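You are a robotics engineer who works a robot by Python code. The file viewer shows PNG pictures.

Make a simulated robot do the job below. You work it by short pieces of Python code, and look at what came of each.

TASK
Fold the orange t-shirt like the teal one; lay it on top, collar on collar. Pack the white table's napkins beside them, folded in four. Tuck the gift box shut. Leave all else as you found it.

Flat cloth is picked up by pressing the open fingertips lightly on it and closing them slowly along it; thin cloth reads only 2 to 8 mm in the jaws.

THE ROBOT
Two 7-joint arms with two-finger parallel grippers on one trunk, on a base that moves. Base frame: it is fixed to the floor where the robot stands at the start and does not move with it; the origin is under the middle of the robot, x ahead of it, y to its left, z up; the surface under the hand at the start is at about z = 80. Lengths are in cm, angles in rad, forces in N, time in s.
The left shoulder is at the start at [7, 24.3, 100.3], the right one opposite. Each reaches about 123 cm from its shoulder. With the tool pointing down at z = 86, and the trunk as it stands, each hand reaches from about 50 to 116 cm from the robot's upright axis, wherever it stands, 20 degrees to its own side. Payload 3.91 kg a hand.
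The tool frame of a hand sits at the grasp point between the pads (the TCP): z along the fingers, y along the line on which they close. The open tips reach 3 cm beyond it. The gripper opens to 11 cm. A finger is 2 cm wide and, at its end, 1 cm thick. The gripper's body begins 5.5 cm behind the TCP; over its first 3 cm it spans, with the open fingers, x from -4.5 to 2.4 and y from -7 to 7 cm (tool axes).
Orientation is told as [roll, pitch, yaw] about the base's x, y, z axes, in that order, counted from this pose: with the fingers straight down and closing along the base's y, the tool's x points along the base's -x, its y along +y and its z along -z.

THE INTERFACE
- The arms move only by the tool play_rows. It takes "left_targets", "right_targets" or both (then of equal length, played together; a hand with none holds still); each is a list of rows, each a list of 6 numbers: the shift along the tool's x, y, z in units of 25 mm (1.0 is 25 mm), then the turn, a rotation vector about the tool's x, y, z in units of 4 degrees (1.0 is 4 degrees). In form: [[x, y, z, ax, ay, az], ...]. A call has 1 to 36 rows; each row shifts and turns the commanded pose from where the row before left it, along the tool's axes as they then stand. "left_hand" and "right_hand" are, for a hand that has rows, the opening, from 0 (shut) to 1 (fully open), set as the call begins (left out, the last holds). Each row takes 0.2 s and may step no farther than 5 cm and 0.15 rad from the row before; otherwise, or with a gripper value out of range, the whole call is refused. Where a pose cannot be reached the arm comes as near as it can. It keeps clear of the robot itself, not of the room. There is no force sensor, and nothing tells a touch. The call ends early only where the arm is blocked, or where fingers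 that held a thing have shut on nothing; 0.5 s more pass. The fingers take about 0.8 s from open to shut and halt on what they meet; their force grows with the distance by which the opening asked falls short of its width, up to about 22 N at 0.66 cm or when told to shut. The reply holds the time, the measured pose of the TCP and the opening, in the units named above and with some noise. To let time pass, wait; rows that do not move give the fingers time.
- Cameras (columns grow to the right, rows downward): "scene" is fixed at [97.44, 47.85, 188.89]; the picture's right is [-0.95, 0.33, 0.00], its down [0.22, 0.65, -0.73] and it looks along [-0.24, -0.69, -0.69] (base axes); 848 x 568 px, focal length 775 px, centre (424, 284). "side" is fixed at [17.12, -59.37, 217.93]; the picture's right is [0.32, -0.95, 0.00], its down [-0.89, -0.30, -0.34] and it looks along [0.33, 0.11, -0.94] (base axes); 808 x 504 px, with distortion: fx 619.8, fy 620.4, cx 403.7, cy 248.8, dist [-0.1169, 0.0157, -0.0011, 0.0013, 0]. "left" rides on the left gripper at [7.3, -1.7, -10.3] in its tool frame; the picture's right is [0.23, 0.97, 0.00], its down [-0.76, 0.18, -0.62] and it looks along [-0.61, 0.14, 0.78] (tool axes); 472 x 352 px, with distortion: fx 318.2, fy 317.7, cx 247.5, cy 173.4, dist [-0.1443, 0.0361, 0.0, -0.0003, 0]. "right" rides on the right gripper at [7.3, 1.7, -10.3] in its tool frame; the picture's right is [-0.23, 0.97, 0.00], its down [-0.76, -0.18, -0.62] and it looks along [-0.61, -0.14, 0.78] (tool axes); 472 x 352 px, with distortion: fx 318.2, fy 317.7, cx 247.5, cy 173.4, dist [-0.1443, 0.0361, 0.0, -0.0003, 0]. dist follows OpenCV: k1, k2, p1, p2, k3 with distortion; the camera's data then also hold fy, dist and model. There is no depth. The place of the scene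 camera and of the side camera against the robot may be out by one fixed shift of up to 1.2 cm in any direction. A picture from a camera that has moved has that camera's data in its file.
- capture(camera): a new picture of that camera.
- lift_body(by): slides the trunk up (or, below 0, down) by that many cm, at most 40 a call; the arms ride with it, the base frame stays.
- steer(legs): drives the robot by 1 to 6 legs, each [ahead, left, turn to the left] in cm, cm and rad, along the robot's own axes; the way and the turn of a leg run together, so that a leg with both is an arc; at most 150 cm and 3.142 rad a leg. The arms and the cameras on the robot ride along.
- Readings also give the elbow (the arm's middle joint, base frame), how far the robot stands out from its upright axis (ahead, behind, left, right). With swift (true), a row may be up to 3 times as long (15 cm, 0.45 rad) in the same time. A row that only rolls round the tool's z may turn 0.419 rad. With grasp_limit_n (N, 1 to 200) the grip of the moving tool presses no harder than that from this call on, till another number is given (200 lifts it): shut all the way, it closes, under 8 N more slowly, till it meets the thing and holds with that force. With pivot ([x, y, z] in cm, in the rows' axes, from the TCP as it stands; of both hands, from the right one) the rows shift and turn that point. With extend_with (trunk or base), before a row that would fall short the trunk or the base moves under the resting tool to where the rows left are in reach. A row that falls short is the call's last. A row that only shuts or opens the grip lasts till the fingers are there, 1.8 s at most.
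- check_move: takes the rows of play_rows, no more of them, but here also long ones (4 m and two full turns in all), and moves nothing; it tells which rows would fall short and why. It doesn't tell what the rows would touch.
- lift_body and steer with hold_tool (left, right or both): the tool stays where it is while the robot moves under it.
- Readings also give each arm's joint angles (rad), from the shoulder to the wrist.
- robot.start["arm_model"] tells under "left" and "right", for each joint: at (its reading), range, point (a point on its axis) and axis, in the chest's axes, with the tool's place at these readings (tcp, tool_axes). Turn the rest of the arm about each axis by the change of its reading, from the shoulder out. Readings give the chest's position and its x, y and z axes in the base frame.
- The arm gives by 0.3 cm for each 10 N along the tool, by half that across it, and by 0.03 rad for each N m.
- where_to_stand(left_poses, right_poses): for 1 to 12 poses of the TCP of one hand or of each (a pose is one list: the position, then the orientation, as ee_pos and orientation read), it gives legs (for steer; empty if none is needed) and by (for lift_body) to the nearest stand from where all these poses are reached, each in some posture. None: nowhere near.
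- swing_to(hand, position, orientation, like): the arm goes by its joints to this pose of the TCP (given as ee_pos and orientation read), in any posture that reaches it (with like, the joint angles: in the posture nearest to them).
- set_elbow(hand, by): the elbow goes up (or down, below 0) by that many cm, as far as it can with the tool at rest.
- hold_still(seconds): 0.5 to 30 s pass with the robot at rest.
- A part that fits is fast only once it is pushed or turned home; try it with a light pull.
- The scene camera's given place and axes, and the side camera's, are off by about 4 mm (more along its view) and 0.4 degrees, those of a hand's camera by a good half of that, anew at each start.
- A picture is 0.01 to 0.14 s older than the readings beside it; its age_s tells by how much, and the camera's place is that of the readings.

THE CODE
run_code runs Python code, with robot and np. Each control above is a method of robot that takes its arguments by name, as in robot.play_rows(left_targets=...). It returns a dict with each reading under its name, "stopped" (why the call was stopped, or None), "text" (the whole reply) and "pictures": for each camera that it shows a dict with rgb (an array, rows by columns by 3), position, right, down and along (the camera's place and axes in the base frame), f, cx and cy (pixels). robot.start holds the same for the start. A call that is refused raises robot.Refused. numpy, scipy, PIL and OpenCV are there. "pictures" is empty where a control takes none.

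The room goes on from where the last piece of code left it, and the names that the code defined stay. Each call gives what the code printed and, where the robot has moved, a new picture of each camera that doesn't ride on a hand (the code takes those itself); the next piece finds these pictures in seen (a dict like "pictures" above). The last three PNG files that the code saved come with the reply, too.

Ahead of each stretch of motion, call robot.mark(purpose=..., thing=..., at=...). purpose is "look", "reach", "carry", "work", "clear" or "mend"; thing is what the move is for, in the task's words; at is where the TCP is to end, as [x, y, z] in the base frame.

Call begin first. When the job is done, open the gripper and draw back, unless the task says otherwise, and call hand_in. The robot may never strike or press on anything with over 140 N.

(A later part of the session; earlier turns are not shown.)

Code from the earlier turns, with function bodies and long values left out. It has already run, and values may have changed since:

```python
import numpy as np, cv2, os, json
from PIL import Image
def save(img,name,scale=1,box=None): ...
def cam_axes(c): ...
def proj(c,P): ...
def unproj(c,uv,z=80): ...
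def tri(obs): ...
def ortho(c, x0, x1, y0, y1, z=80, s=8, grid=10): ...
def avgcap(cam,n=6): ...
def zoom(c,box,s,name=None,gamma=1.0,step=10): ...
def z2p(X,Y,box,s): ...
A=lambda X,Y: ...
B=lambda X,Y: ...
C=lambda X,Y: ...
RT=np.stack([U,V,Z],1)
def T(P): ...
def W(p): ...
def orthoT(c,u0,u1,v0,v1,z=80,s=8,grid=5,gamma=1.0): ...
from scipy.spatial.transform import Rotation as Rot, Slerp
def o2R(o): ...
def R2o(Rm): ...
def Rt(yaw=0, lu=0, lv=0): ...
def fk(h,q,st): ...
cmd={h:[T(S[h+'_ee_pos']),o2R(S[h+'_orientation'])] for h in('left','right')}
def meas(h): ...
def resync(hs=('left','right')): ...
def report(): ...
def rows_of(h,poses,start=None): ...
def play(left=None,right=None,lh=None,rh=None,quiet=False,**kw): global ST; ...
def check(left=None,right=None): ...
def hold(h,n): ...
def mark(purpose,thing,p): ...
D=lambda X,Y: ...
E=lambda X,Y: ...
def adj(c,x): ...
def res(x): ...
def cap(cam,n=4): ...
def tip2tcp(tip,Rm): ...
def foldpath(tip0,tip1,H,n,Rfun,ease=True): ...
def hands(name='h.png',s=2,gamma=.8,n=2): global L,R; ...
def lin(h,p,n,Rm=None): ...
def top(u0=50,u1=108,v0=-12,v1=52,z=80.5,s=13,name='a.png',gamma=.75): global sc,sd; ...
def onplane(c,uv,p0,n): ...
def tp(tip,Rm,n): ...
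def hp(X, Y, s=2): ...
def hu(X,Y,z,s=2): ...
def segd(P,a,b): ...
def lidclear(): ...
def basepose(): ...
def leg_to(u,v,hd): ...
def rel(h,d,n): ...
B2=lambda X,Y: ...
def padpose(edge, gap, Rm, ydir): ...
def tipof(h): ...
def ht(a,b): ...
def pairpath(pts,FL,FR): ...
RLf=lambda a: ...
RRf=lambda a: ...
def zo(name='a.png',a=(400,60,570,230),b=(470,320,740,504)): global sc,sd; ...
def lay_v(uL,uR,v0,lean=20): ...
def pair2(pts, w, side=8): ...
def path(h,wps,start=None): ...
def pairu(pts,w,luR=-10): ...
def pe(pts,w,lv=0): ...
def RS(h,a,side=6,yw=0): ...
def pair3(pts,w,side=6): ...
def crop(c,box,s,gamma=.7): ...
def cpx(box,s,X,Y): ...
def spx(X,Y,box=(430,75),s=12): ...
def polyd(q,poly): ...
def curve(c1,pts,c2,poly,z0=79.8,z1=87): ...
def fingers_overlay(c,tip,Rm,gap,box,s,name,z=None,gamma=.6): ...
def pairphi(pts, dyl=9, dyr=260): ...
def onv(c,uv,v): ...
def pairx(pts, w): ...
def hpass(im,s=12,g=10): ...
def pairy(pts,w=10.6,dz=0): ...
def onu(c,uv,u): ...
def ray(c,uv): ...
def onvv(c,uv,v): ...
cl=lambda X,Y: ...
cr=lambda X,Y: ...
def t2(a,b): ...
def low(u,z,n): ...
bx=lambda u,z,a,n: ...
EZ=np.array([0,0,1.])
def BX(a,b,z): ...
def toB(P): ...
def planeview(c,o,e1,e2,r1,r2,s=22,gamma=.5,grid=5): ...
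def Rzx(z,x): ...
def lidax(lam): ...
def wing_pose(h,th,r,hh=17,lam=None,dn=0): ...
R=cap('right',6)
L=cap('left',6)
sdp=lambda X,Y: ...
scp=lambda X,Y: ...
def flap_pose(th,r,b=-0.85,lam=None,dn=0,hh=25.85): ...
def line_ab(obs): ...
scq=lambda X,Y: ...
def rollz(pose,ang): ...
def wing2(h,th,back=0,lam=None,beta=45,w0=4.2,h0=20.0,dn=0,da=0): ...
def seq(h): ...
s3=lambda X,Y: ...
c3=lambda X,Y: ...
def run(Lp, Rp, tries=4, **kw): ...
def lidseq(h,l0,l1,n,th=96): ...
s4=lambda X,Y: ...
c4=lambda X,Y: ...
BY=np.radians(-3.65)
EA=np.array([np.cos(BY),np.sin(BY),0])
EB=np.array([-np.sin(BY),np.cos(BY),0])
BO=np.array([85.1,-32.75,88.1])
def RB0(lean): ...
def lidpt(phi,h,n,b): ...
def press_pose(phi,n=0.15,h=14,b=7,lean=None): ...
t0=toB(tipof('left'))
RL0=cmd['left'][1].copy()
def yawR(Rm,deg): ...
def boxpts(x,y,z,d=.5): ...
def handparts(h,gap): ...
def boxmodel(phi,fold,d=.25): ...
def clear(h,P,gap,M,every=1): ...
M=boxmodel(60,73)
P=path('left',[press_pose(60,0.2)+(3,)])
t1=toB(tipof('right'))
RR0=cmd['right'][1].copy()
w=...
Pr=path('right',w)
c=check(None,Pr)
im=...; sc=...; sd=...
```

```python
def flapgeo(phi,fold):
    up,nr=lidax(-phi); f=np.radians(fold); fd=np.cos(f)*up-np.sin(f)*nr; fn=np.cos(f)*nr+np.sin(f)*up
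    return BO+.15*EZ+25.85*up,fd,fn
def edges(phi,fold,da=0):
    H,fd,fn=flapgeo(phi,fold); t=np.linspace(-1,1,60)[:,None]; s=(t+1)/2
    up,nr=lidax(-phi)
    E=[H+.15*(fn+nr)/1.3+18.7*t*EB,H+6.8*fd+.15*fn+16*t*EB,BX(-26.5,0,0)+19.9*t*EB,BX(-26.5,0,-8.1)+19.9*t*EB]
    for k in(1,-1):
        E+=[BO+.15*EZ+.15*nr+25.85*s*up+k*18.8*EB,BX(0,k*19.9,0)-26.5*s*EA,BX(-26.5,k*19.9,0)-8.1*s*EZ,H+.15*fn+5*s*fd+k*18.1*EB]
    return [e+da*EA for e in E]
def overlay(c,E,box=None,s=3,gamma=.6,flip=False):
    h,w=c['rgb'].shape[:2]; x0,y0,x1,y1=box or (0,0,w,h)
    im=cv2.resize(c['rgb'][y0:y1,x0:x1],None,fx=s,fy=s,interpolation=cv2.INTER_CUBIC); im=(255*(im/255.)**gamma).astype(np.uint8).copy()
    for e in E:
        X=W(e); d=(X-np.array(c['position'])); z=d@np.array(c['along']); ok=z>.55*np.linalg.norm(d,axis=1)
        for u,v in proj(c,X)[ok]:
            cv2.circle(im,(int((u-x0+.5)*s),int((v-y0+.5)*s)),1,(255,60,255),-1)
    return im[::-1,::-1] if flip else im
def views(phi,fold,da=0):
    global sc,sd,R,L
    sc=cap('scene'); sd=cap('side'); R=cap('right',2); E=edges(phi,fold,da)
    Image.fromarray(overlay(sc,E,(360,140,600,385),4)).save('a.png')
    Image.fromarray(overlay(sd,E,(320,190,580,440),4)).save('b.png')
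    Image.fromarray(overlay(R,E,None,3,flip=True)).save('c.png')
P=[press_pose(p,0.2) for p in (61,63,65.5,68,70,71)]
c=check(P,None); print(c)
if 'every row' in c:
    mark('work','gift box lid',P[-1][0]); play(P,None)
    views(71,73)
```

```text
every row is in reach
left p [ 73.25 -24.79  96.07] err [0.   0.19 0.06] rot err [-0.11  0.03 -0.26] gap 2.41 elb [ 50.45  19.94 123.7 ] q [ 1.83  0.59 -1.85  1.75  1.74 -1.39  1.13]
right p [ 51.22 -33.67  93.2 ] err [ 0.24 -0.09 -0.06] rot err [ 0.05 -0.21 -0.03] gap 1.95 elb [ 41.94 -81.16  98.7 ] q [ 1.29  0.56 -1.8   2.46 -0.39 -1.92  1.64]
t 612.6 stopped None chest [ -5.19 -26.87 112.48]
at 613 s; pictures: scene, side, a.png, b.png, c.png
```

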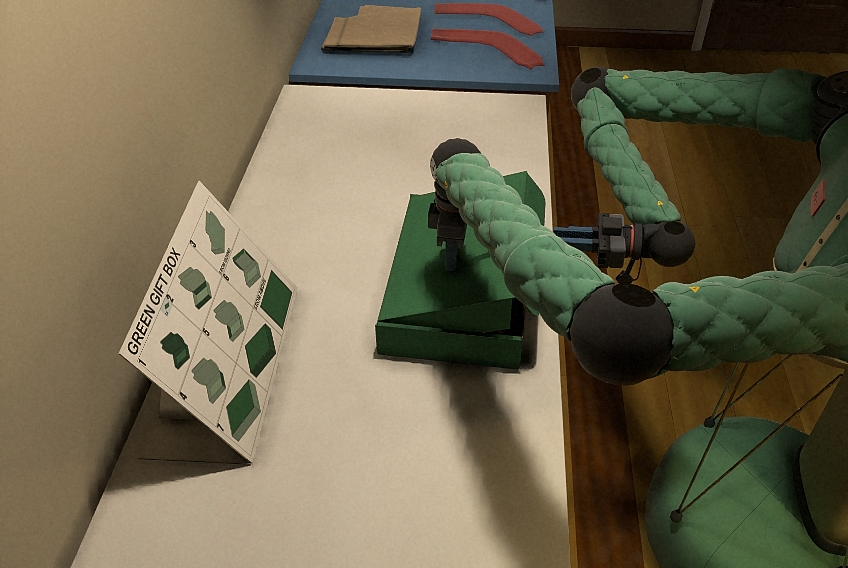

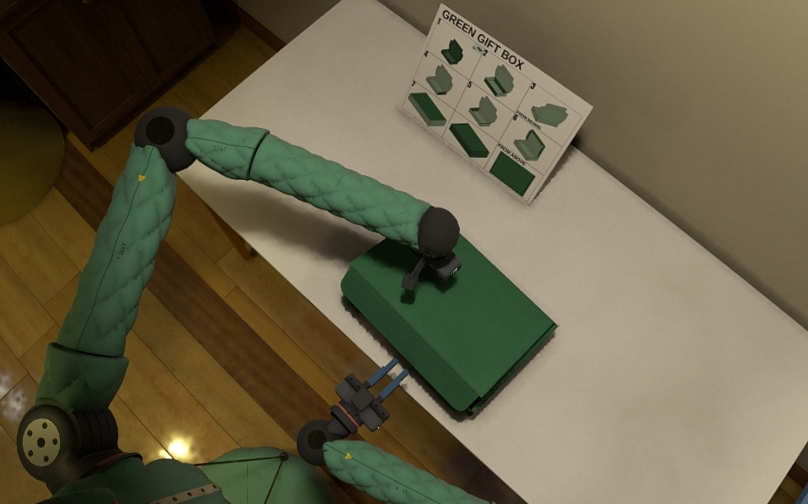

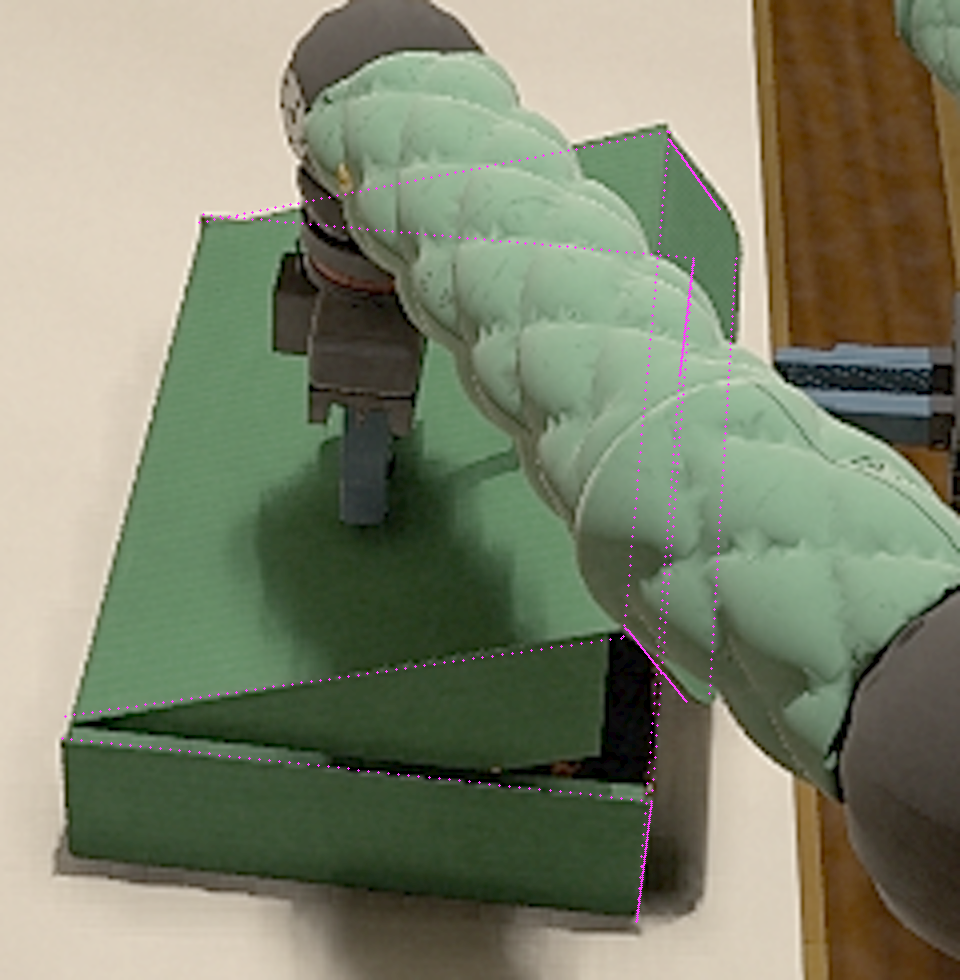

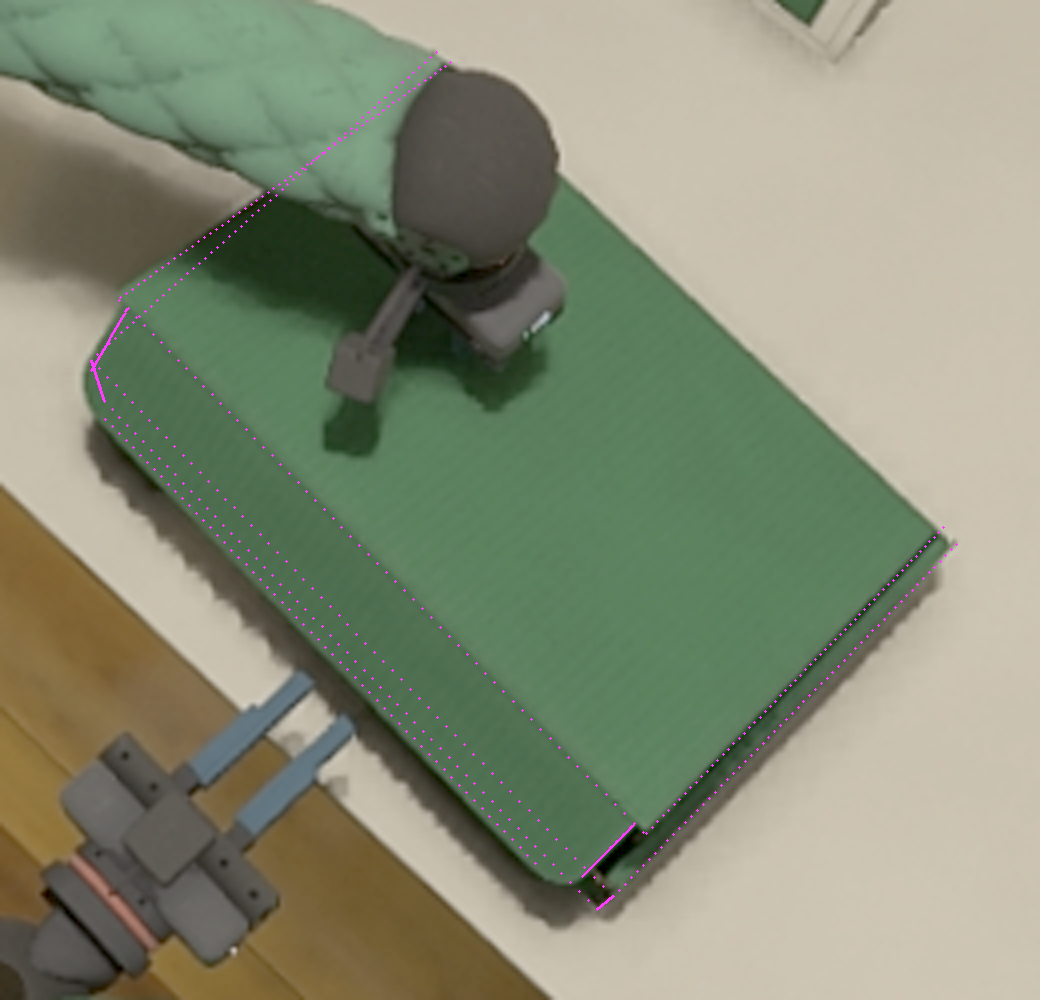

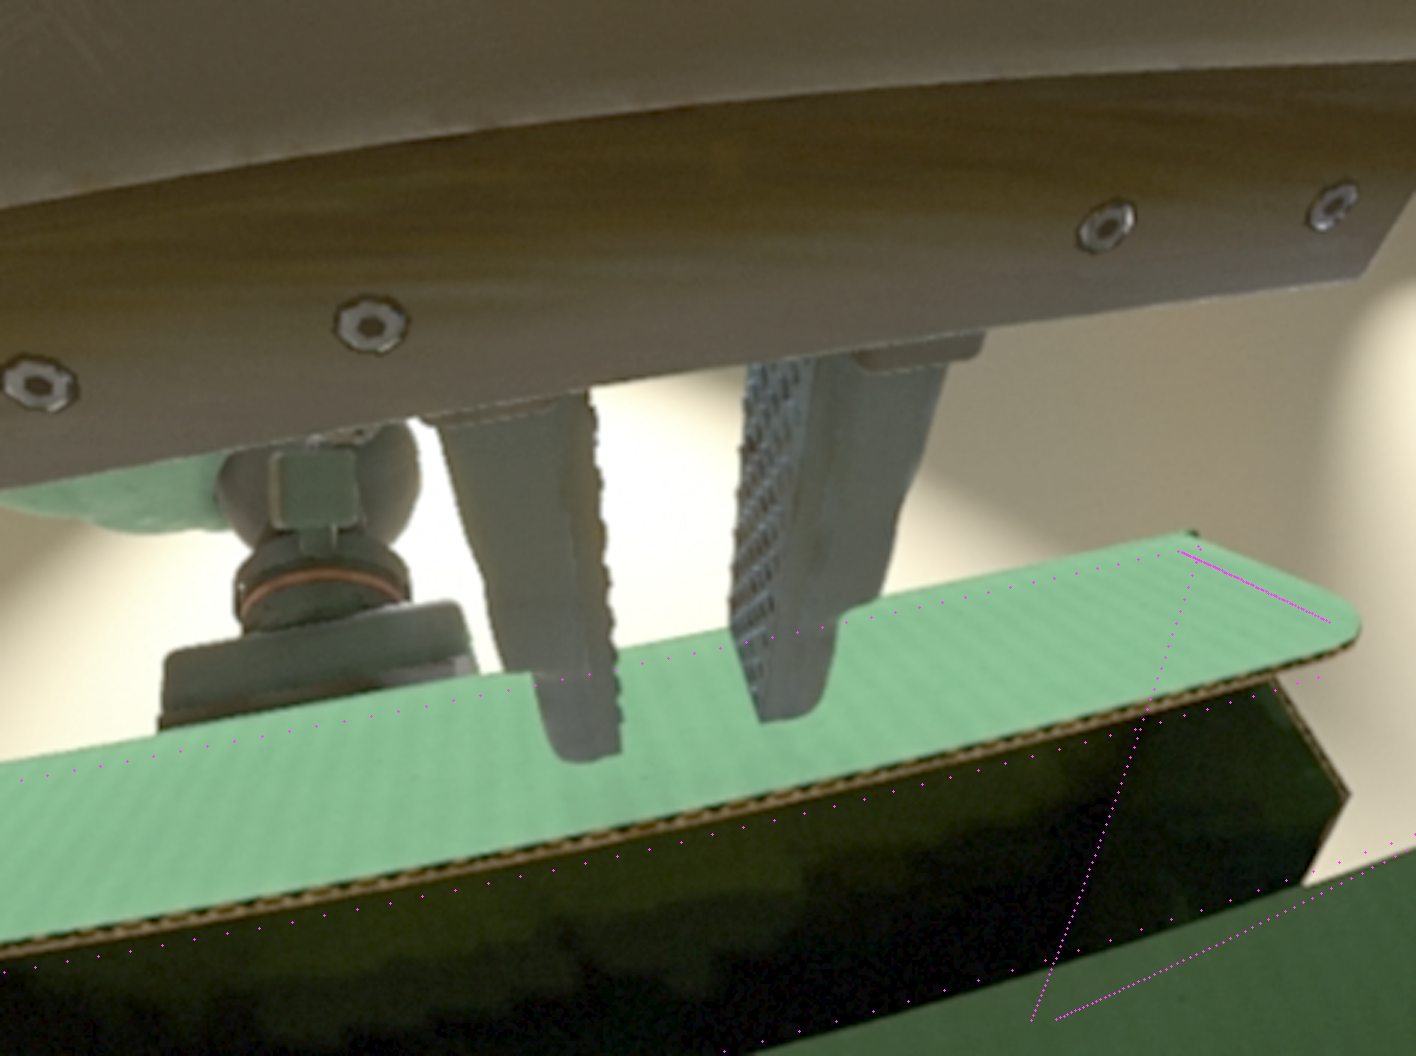

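```python
def flap_push(phi,fold,s=5.0,b=-3,lean=-87,off=0):
    H,fd,fn=flapgeo(phi,fold); Rm=RB0(lean)
    e=H+s*fd+(.15+off)*fn+b*EB
    return tip2tcp(e-0.9*Rm[:,0],Rm),Rm
Pr=path('right',[flap_push(70.5,69,off=.3)+(2,),flap_push(70.5,76)+(1,),flap_push(70.5,84)+(1,),flap_push(70.5,92)+(1,),flap_push(70.5,99)+(1,),flap_push(70.5,104)+(1,)])
for p,Rm in Pr: print(toB(p+3*Rm[:,2]))
c=check(None,Pr); print(c)
if 'every row' in c:
    mark('work','gift box front flap',Pr[-1][0]); play(None,Pr)
    views(70.5,104)
```

```text
[-29.46  -3.     5.67]
[-27.91  -3.     6.17]
[-27.2   -3.     5.59]
[-26.61  -3.     5.23]
[-25.97  -3.     4.95]
[-25.38  -3.     4.79]
[-24.95  -3.     4.72]
every row is in reach
left p [ 73.27 -24.77  96.07] err [0.02 0.21 0.06] rot err [-0.17  0.09 -0.14] gap 2.44 elb [ 50.45  19.94 123.7 ] q [ 1.83  0.59 -1.85  1.75  1.74 -1.39  1.13]
right p [ 57.17 -34.09  92.95] err [ 0.15 -0.13 -0.02] rot err [ 0.08 -0.21 -0.08] gap 1.95 elb [ 41.48 -82.35 100.1 ] q [ 1.32  0.59 -1.77  2.36 -0.34 -1.78  1.67]
t 614.3 stopped None chest [ -5.19 -26.87 112.57]
at 614 s; pictures: scene, side, a.png, b.png, c.png
```

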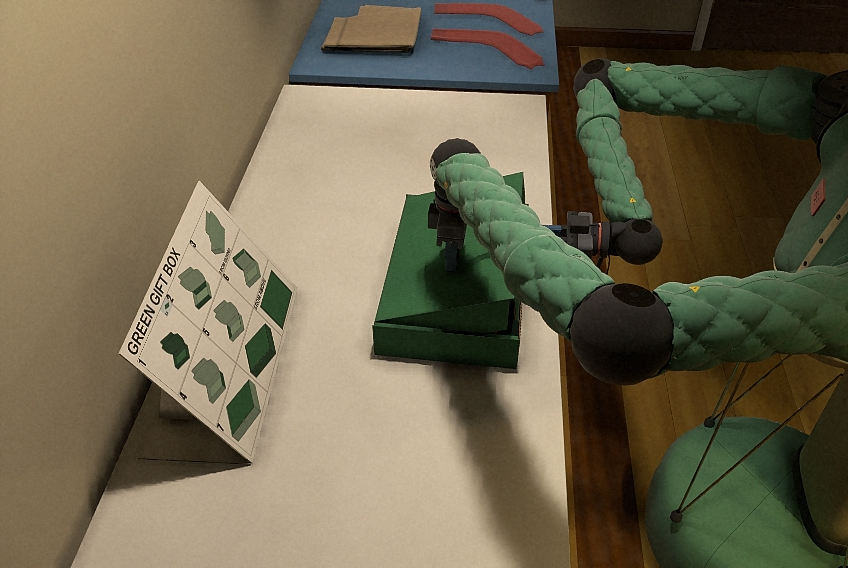

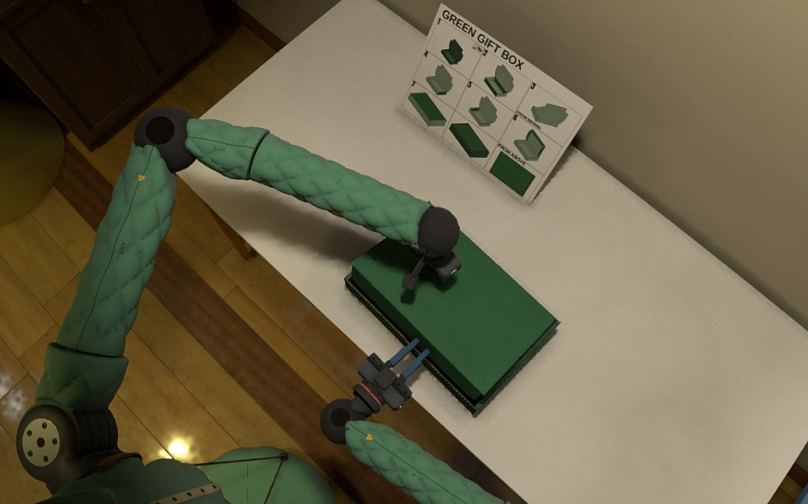

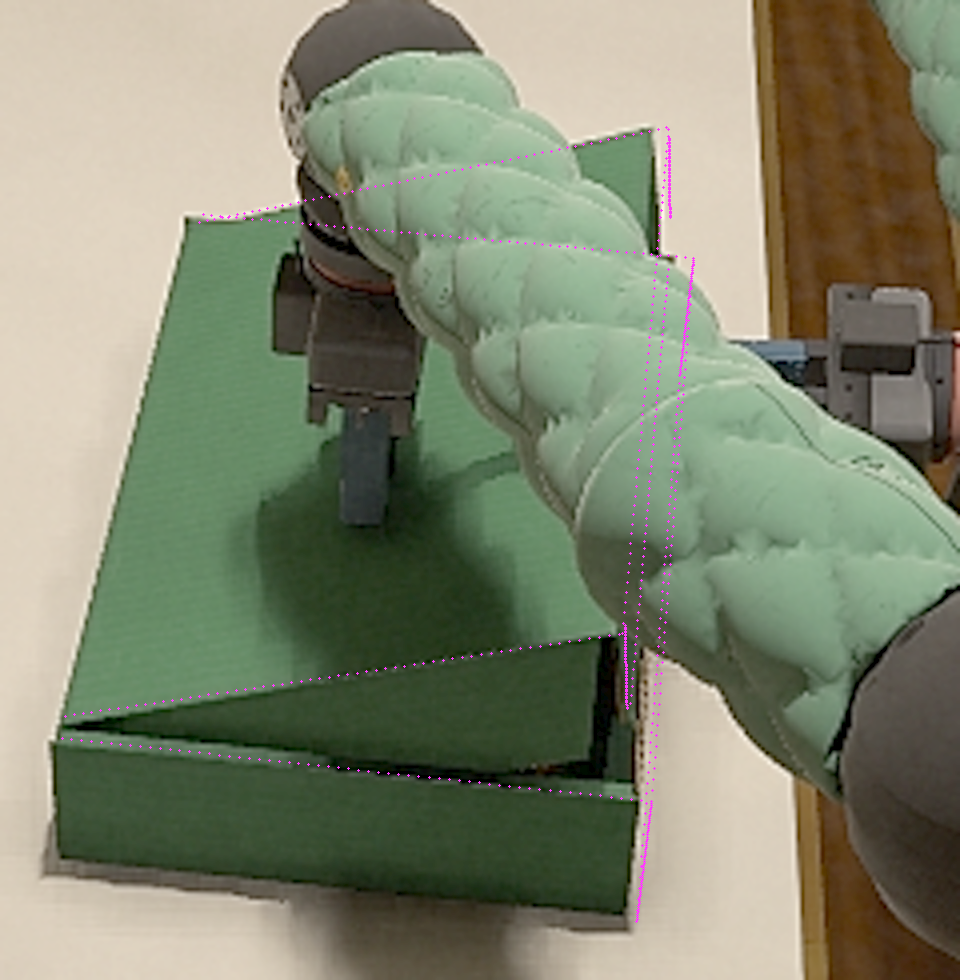

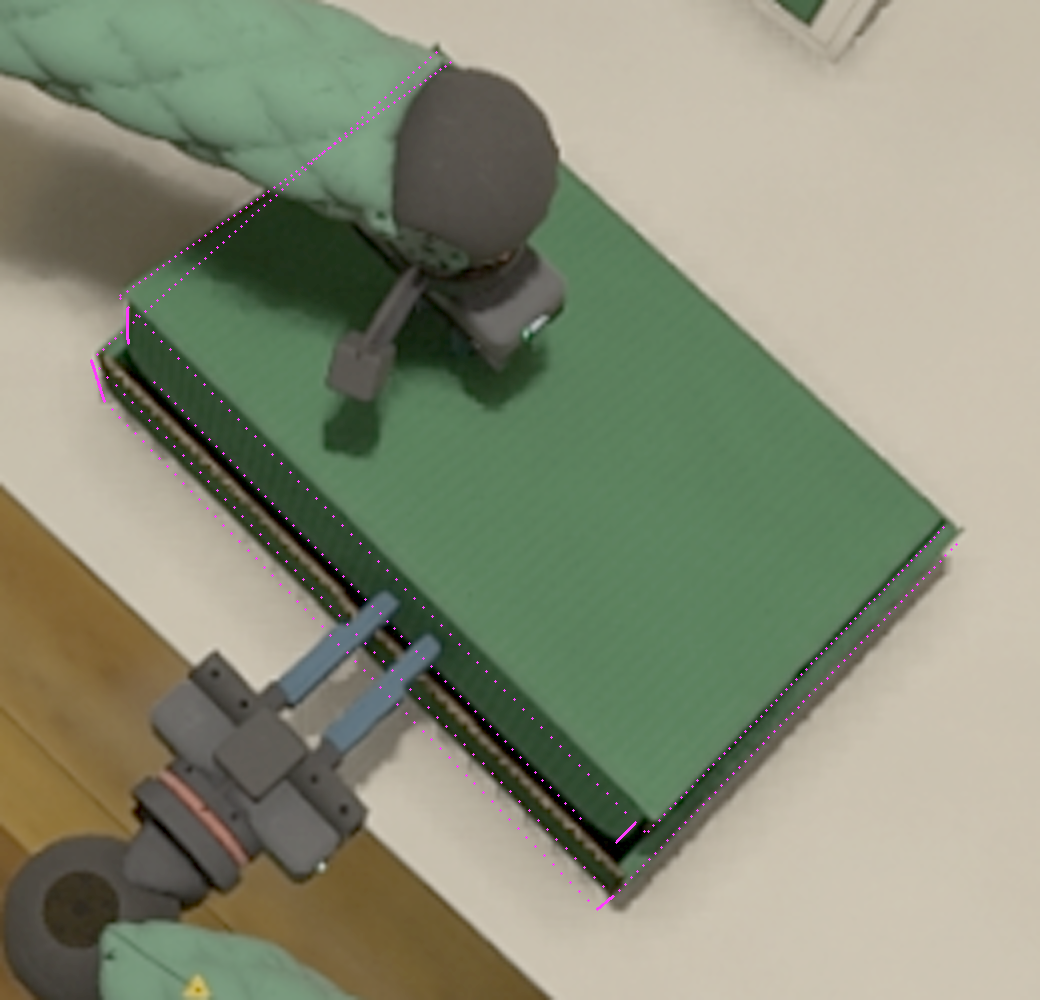

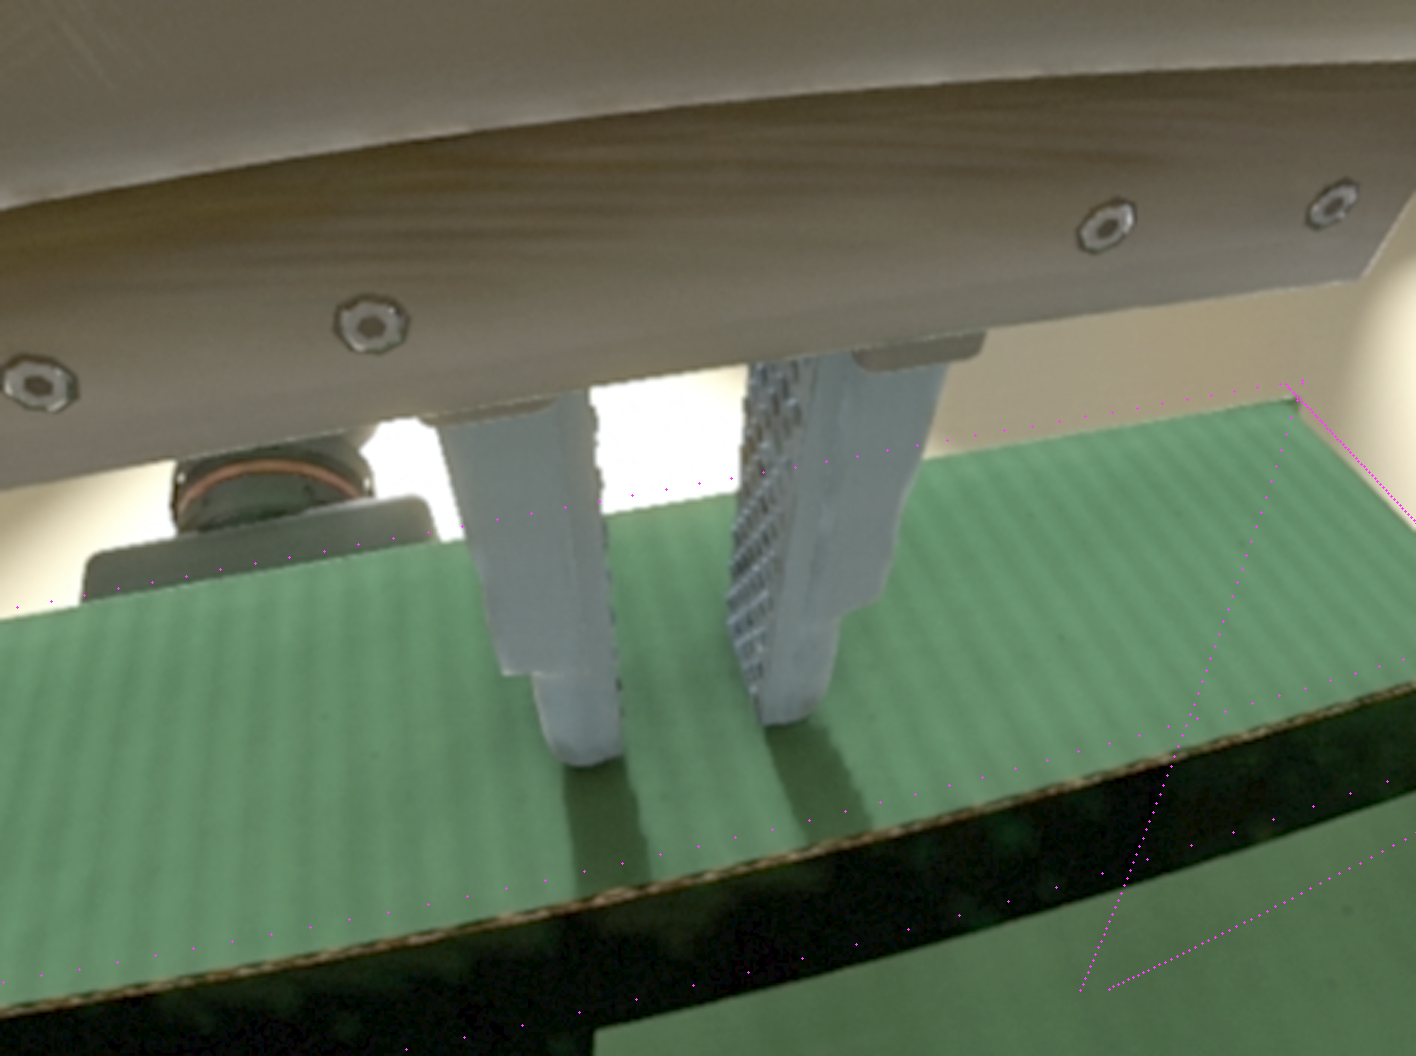

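```python
def rpx(X,Y,s=3): # flipped overlay px -> raw right-camera px
    return np.array([472-X/s-.5,352-Y/s-.5])
# lines seen by the right camera
obsR={'hinge':[(0,620),(450,541),(930,459),(1290,400)],'tip':[(0,1003),(500,915),(900,826),(1410,681)],'rim':[(600,1028),(1000,918),(1410,795)]}
def linedist(c,uv,p0,d):
    r=ray(c,uv)@RT; o=T(c['position']); n=np.cross(r,d); n/=np.linalg.norm(n); return (p0-o)@n
def spx(X,Y): return np.array([320+X/4-.5,190+Y/4-.5])
def cpx(X,Y): return np.array([360+X/4-.5,140+Y/4-.5])
from scipy.optimize import least_squares
def model(x):
    da,dy,phi,fold=x[:4]; Rz=Rot.from_rotvec(np.radians(dy)*EZ).as_matrix(); C=BX(-13,0,0)
    f=lambda P:C+da*EA+Rz@(P-C); H,fd,fn=flapgeo(phi,fold); up,nr=lidax(-phi)
    return f,Rz@EB,dict(hinge=f(H+.15*(fn+nr)/1.3),tip=f(H+6.8*fd+.15*fn),rim=f(BX(-26.5,0,0)))
def res(x):
    f,eb,Lx=model(x); r=[]
    for k,v in obsR.items():
        for q in v: r.append(linedist(R,rpx(*q),Lx[k],eb)-x[4])
    for q in [(140,310),(640,815)]: r.append(linedist(sd,spx(*q),Lx['hinge'],eb))
    for q in [(200,432),(560,797)]: r.append(linedist(sd,spx(*q),Lx['tip'],eb))
    for q in [(108,365),(615,875)]: r.append(linedist(sd,spx(*q),Lx['rim'],eb))
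    for q in [(636,800),(672,258)]: r.append(linedist(sc,cpx(*q),Lx['rim'],eb))
    for q in [(613,633),(652,128)]: r.append(linedist(sc,cpx(*q),Lx['hinge'],eb))
    r.append(.3*x[4])
    return r
o=least_squares(res,[.6,0,71,101,0]); print(o.x,np.round(o.fun,2))
E=edges(o.x[2],o.x[3],o.x[0])
Image.fromarray(overlay(sd,E,(335,255,500,425),6)).save('b.png')
Image.fromarray(overlay(R,E,None,3,flip=True)).save('c.png')
zoom(sd,(335,255,500,425),6,'a.png',.55)
```

```text
[ 0.63  0.47 71.2  99.65 -0.05] [-0.3  -0.27 -0.25 -0.2   0.08  0.13  0.17  0.14  0.18  0.11  0.22  0.01  0.21  0.06  0.17 -0.   -0.06 -0.23 -0.36 -0.03 -0.17 -0.01]
at 614 s; pictures: b.png, c.png, a.png
```

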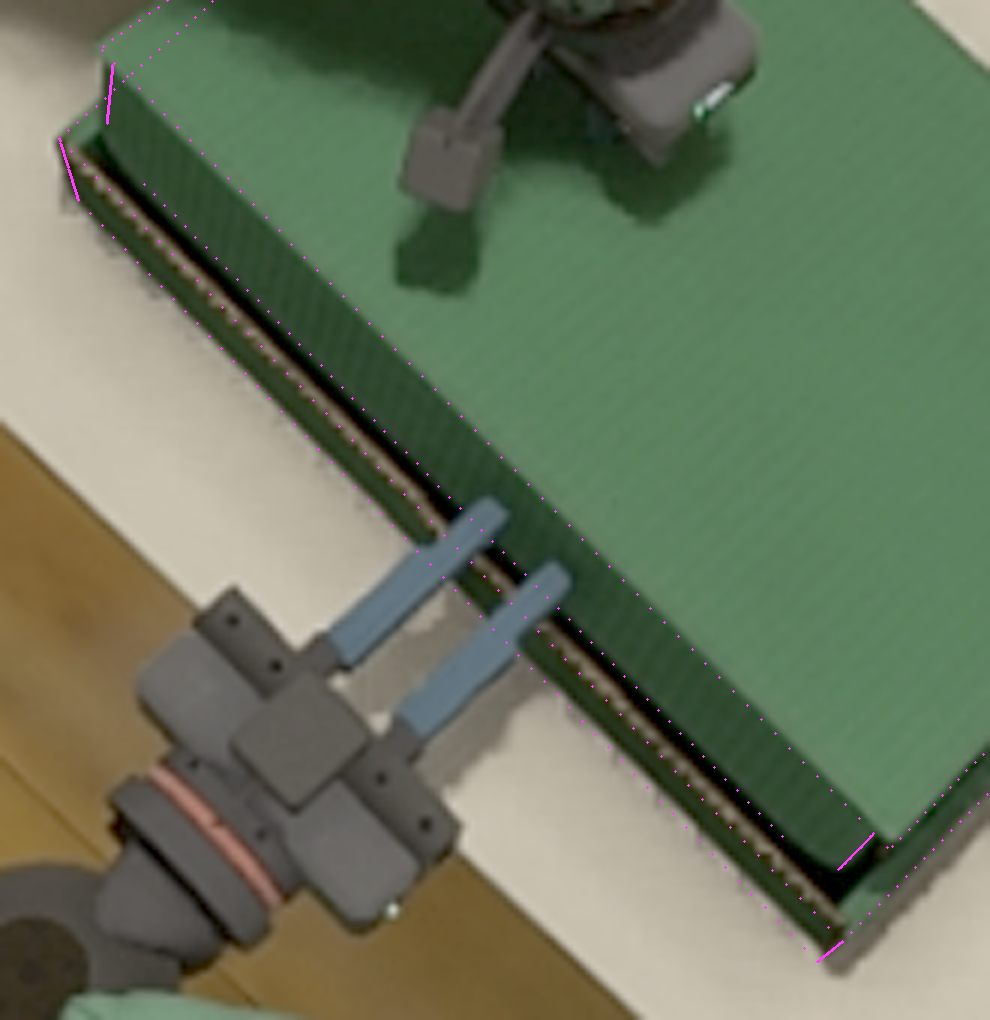

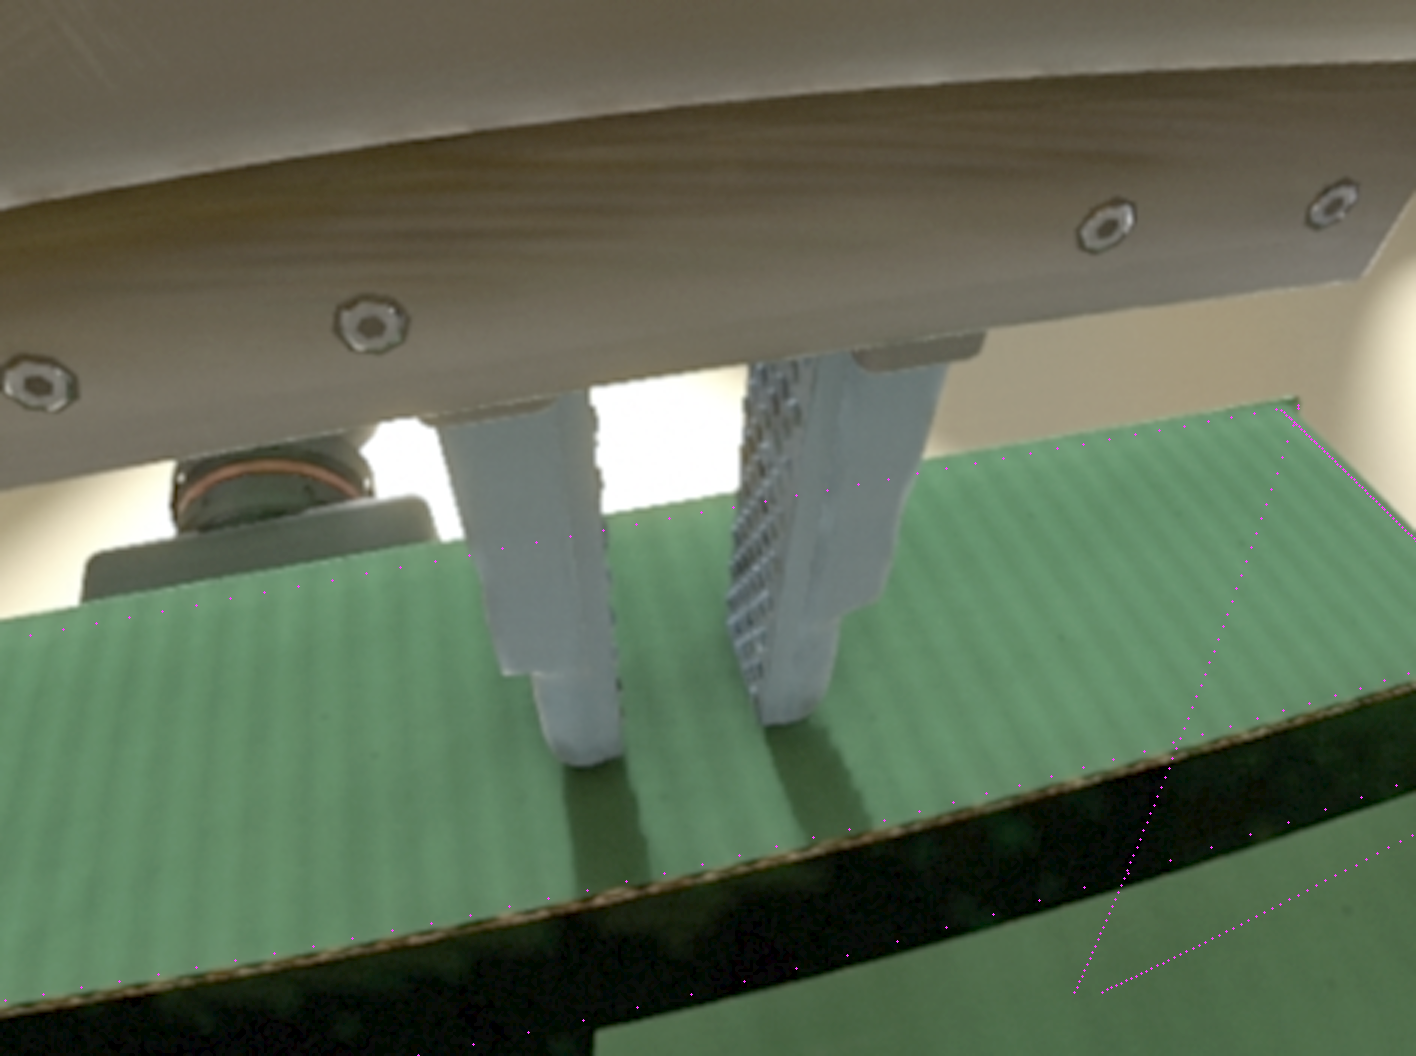

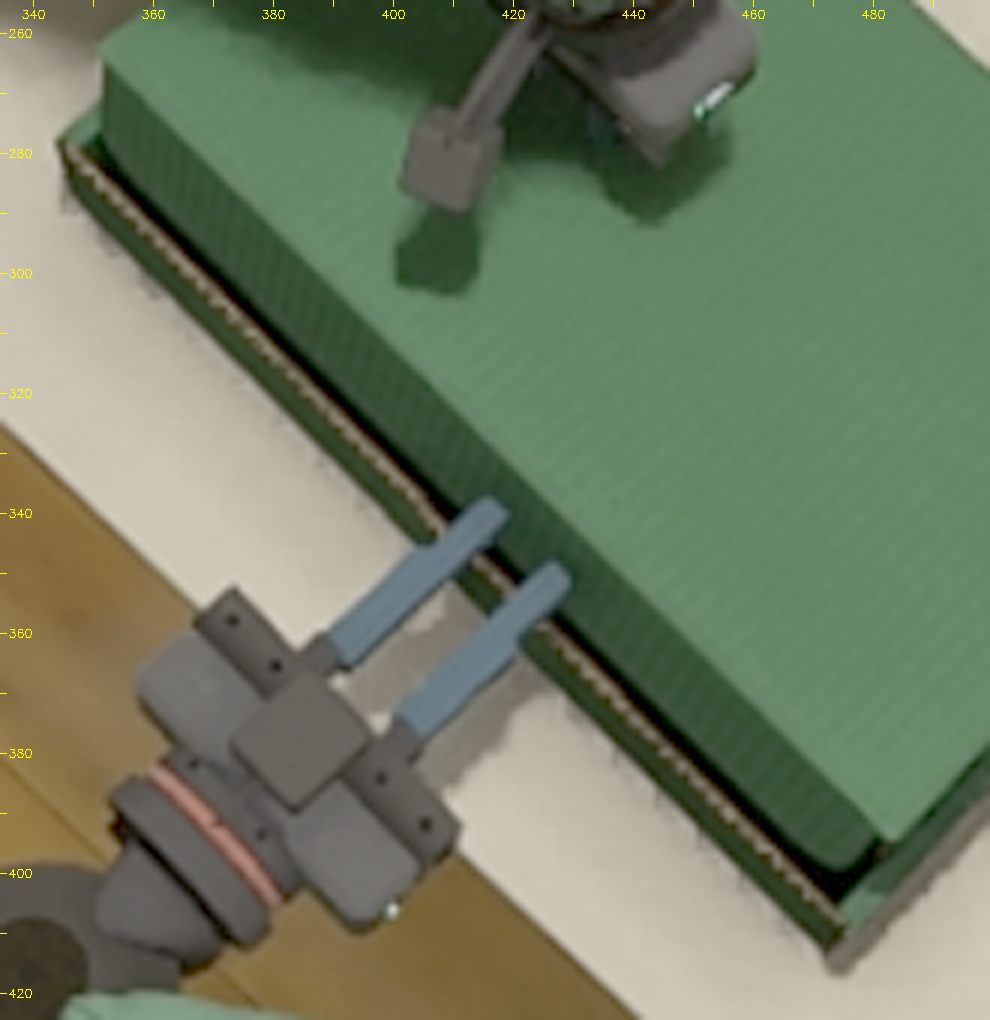

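```python
def setbox(da,dy,db=0):
    global BO,BY,EA,EB
    Rz=Rot.from_rotvec(np.radians(dy)*EZ).as_matrix(); C=BX(-13,0,0)
    BO=C+da*EA+db*EB+Rz@(BO-C); EA=Rz@EA; EB=Rz@EB; BY=BY+(dy if abs(BY)>1 else np.radians(dy))
print(BY); setbox(.63,.47); print(BO,BY)
def about_hinge(pose,deg,turn=True):
    Q=Rot.from_rotvec(-np.radians(deg)*EB).as_matrix(); p,Rm=pose; O=BO+.15*EZ
    if turn: return O+Q@(p-O),Q@Rm
    c=p+Rm@np.array([.9,0,3]); return p+(O+Q@(c-O)-c),Rm
print(toB(tipof('left')),toB(about_hinge(cmd['left'],3)[0]+3*about_hinge(cmd['left'],3)[1][:,2]),toB(tipof('right')))
Lp=[about_hinge(cmd['left'],d,False) for d in (1,2,3)]
Rp=[(cmd['right'][0]+k/3*(-1.35*EZ+.1*EA),cmd['right'][1]) for k in(1,2,3)]
c=check(Lp,Rp); print(c)
if 'every row' in c:
    mark('work','gift box front flap',Rp[-1][0]); play(Lp,Rp)
    views(74.2,103)
    zoom(sd,(335,255,500,425),6,'b.png',.55)
```

```text
-0.06370451769779303
[ 85.74 -32.68  88.1 ] -0.05550147021341968
[-12.84   7.     4.91] [-13.08   7.     4.23] [-25.6   -2.9    4.72]
every row is in reach
left p [ 73.04 -24.73  95.35] err [0.03 0.24 0.06] rot err [-0.17  0.09 -0.14] gap 2.44 elb [ 50.5   20.08 123.3 ] q [ 1.82  0.59 -1.86  1.76  1.73 -1.38  1.14]
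right p [ 57.21 -34.11  91.6 ] err [ 0.09 -0.14 -0.02] rot err [ 0.05 -0.21 -0.03] gap 1.95 elb [ 41.26 -82.34  99.2 ] q [ 1.3   0.59 -1.78  2.35 -0.36 -1.77  1.68]
t 615.2 stopped None chest [ -5.2  -26.88 112.55]
at 615 s; pictures: scene, side, a.png, c.png, b.png
```

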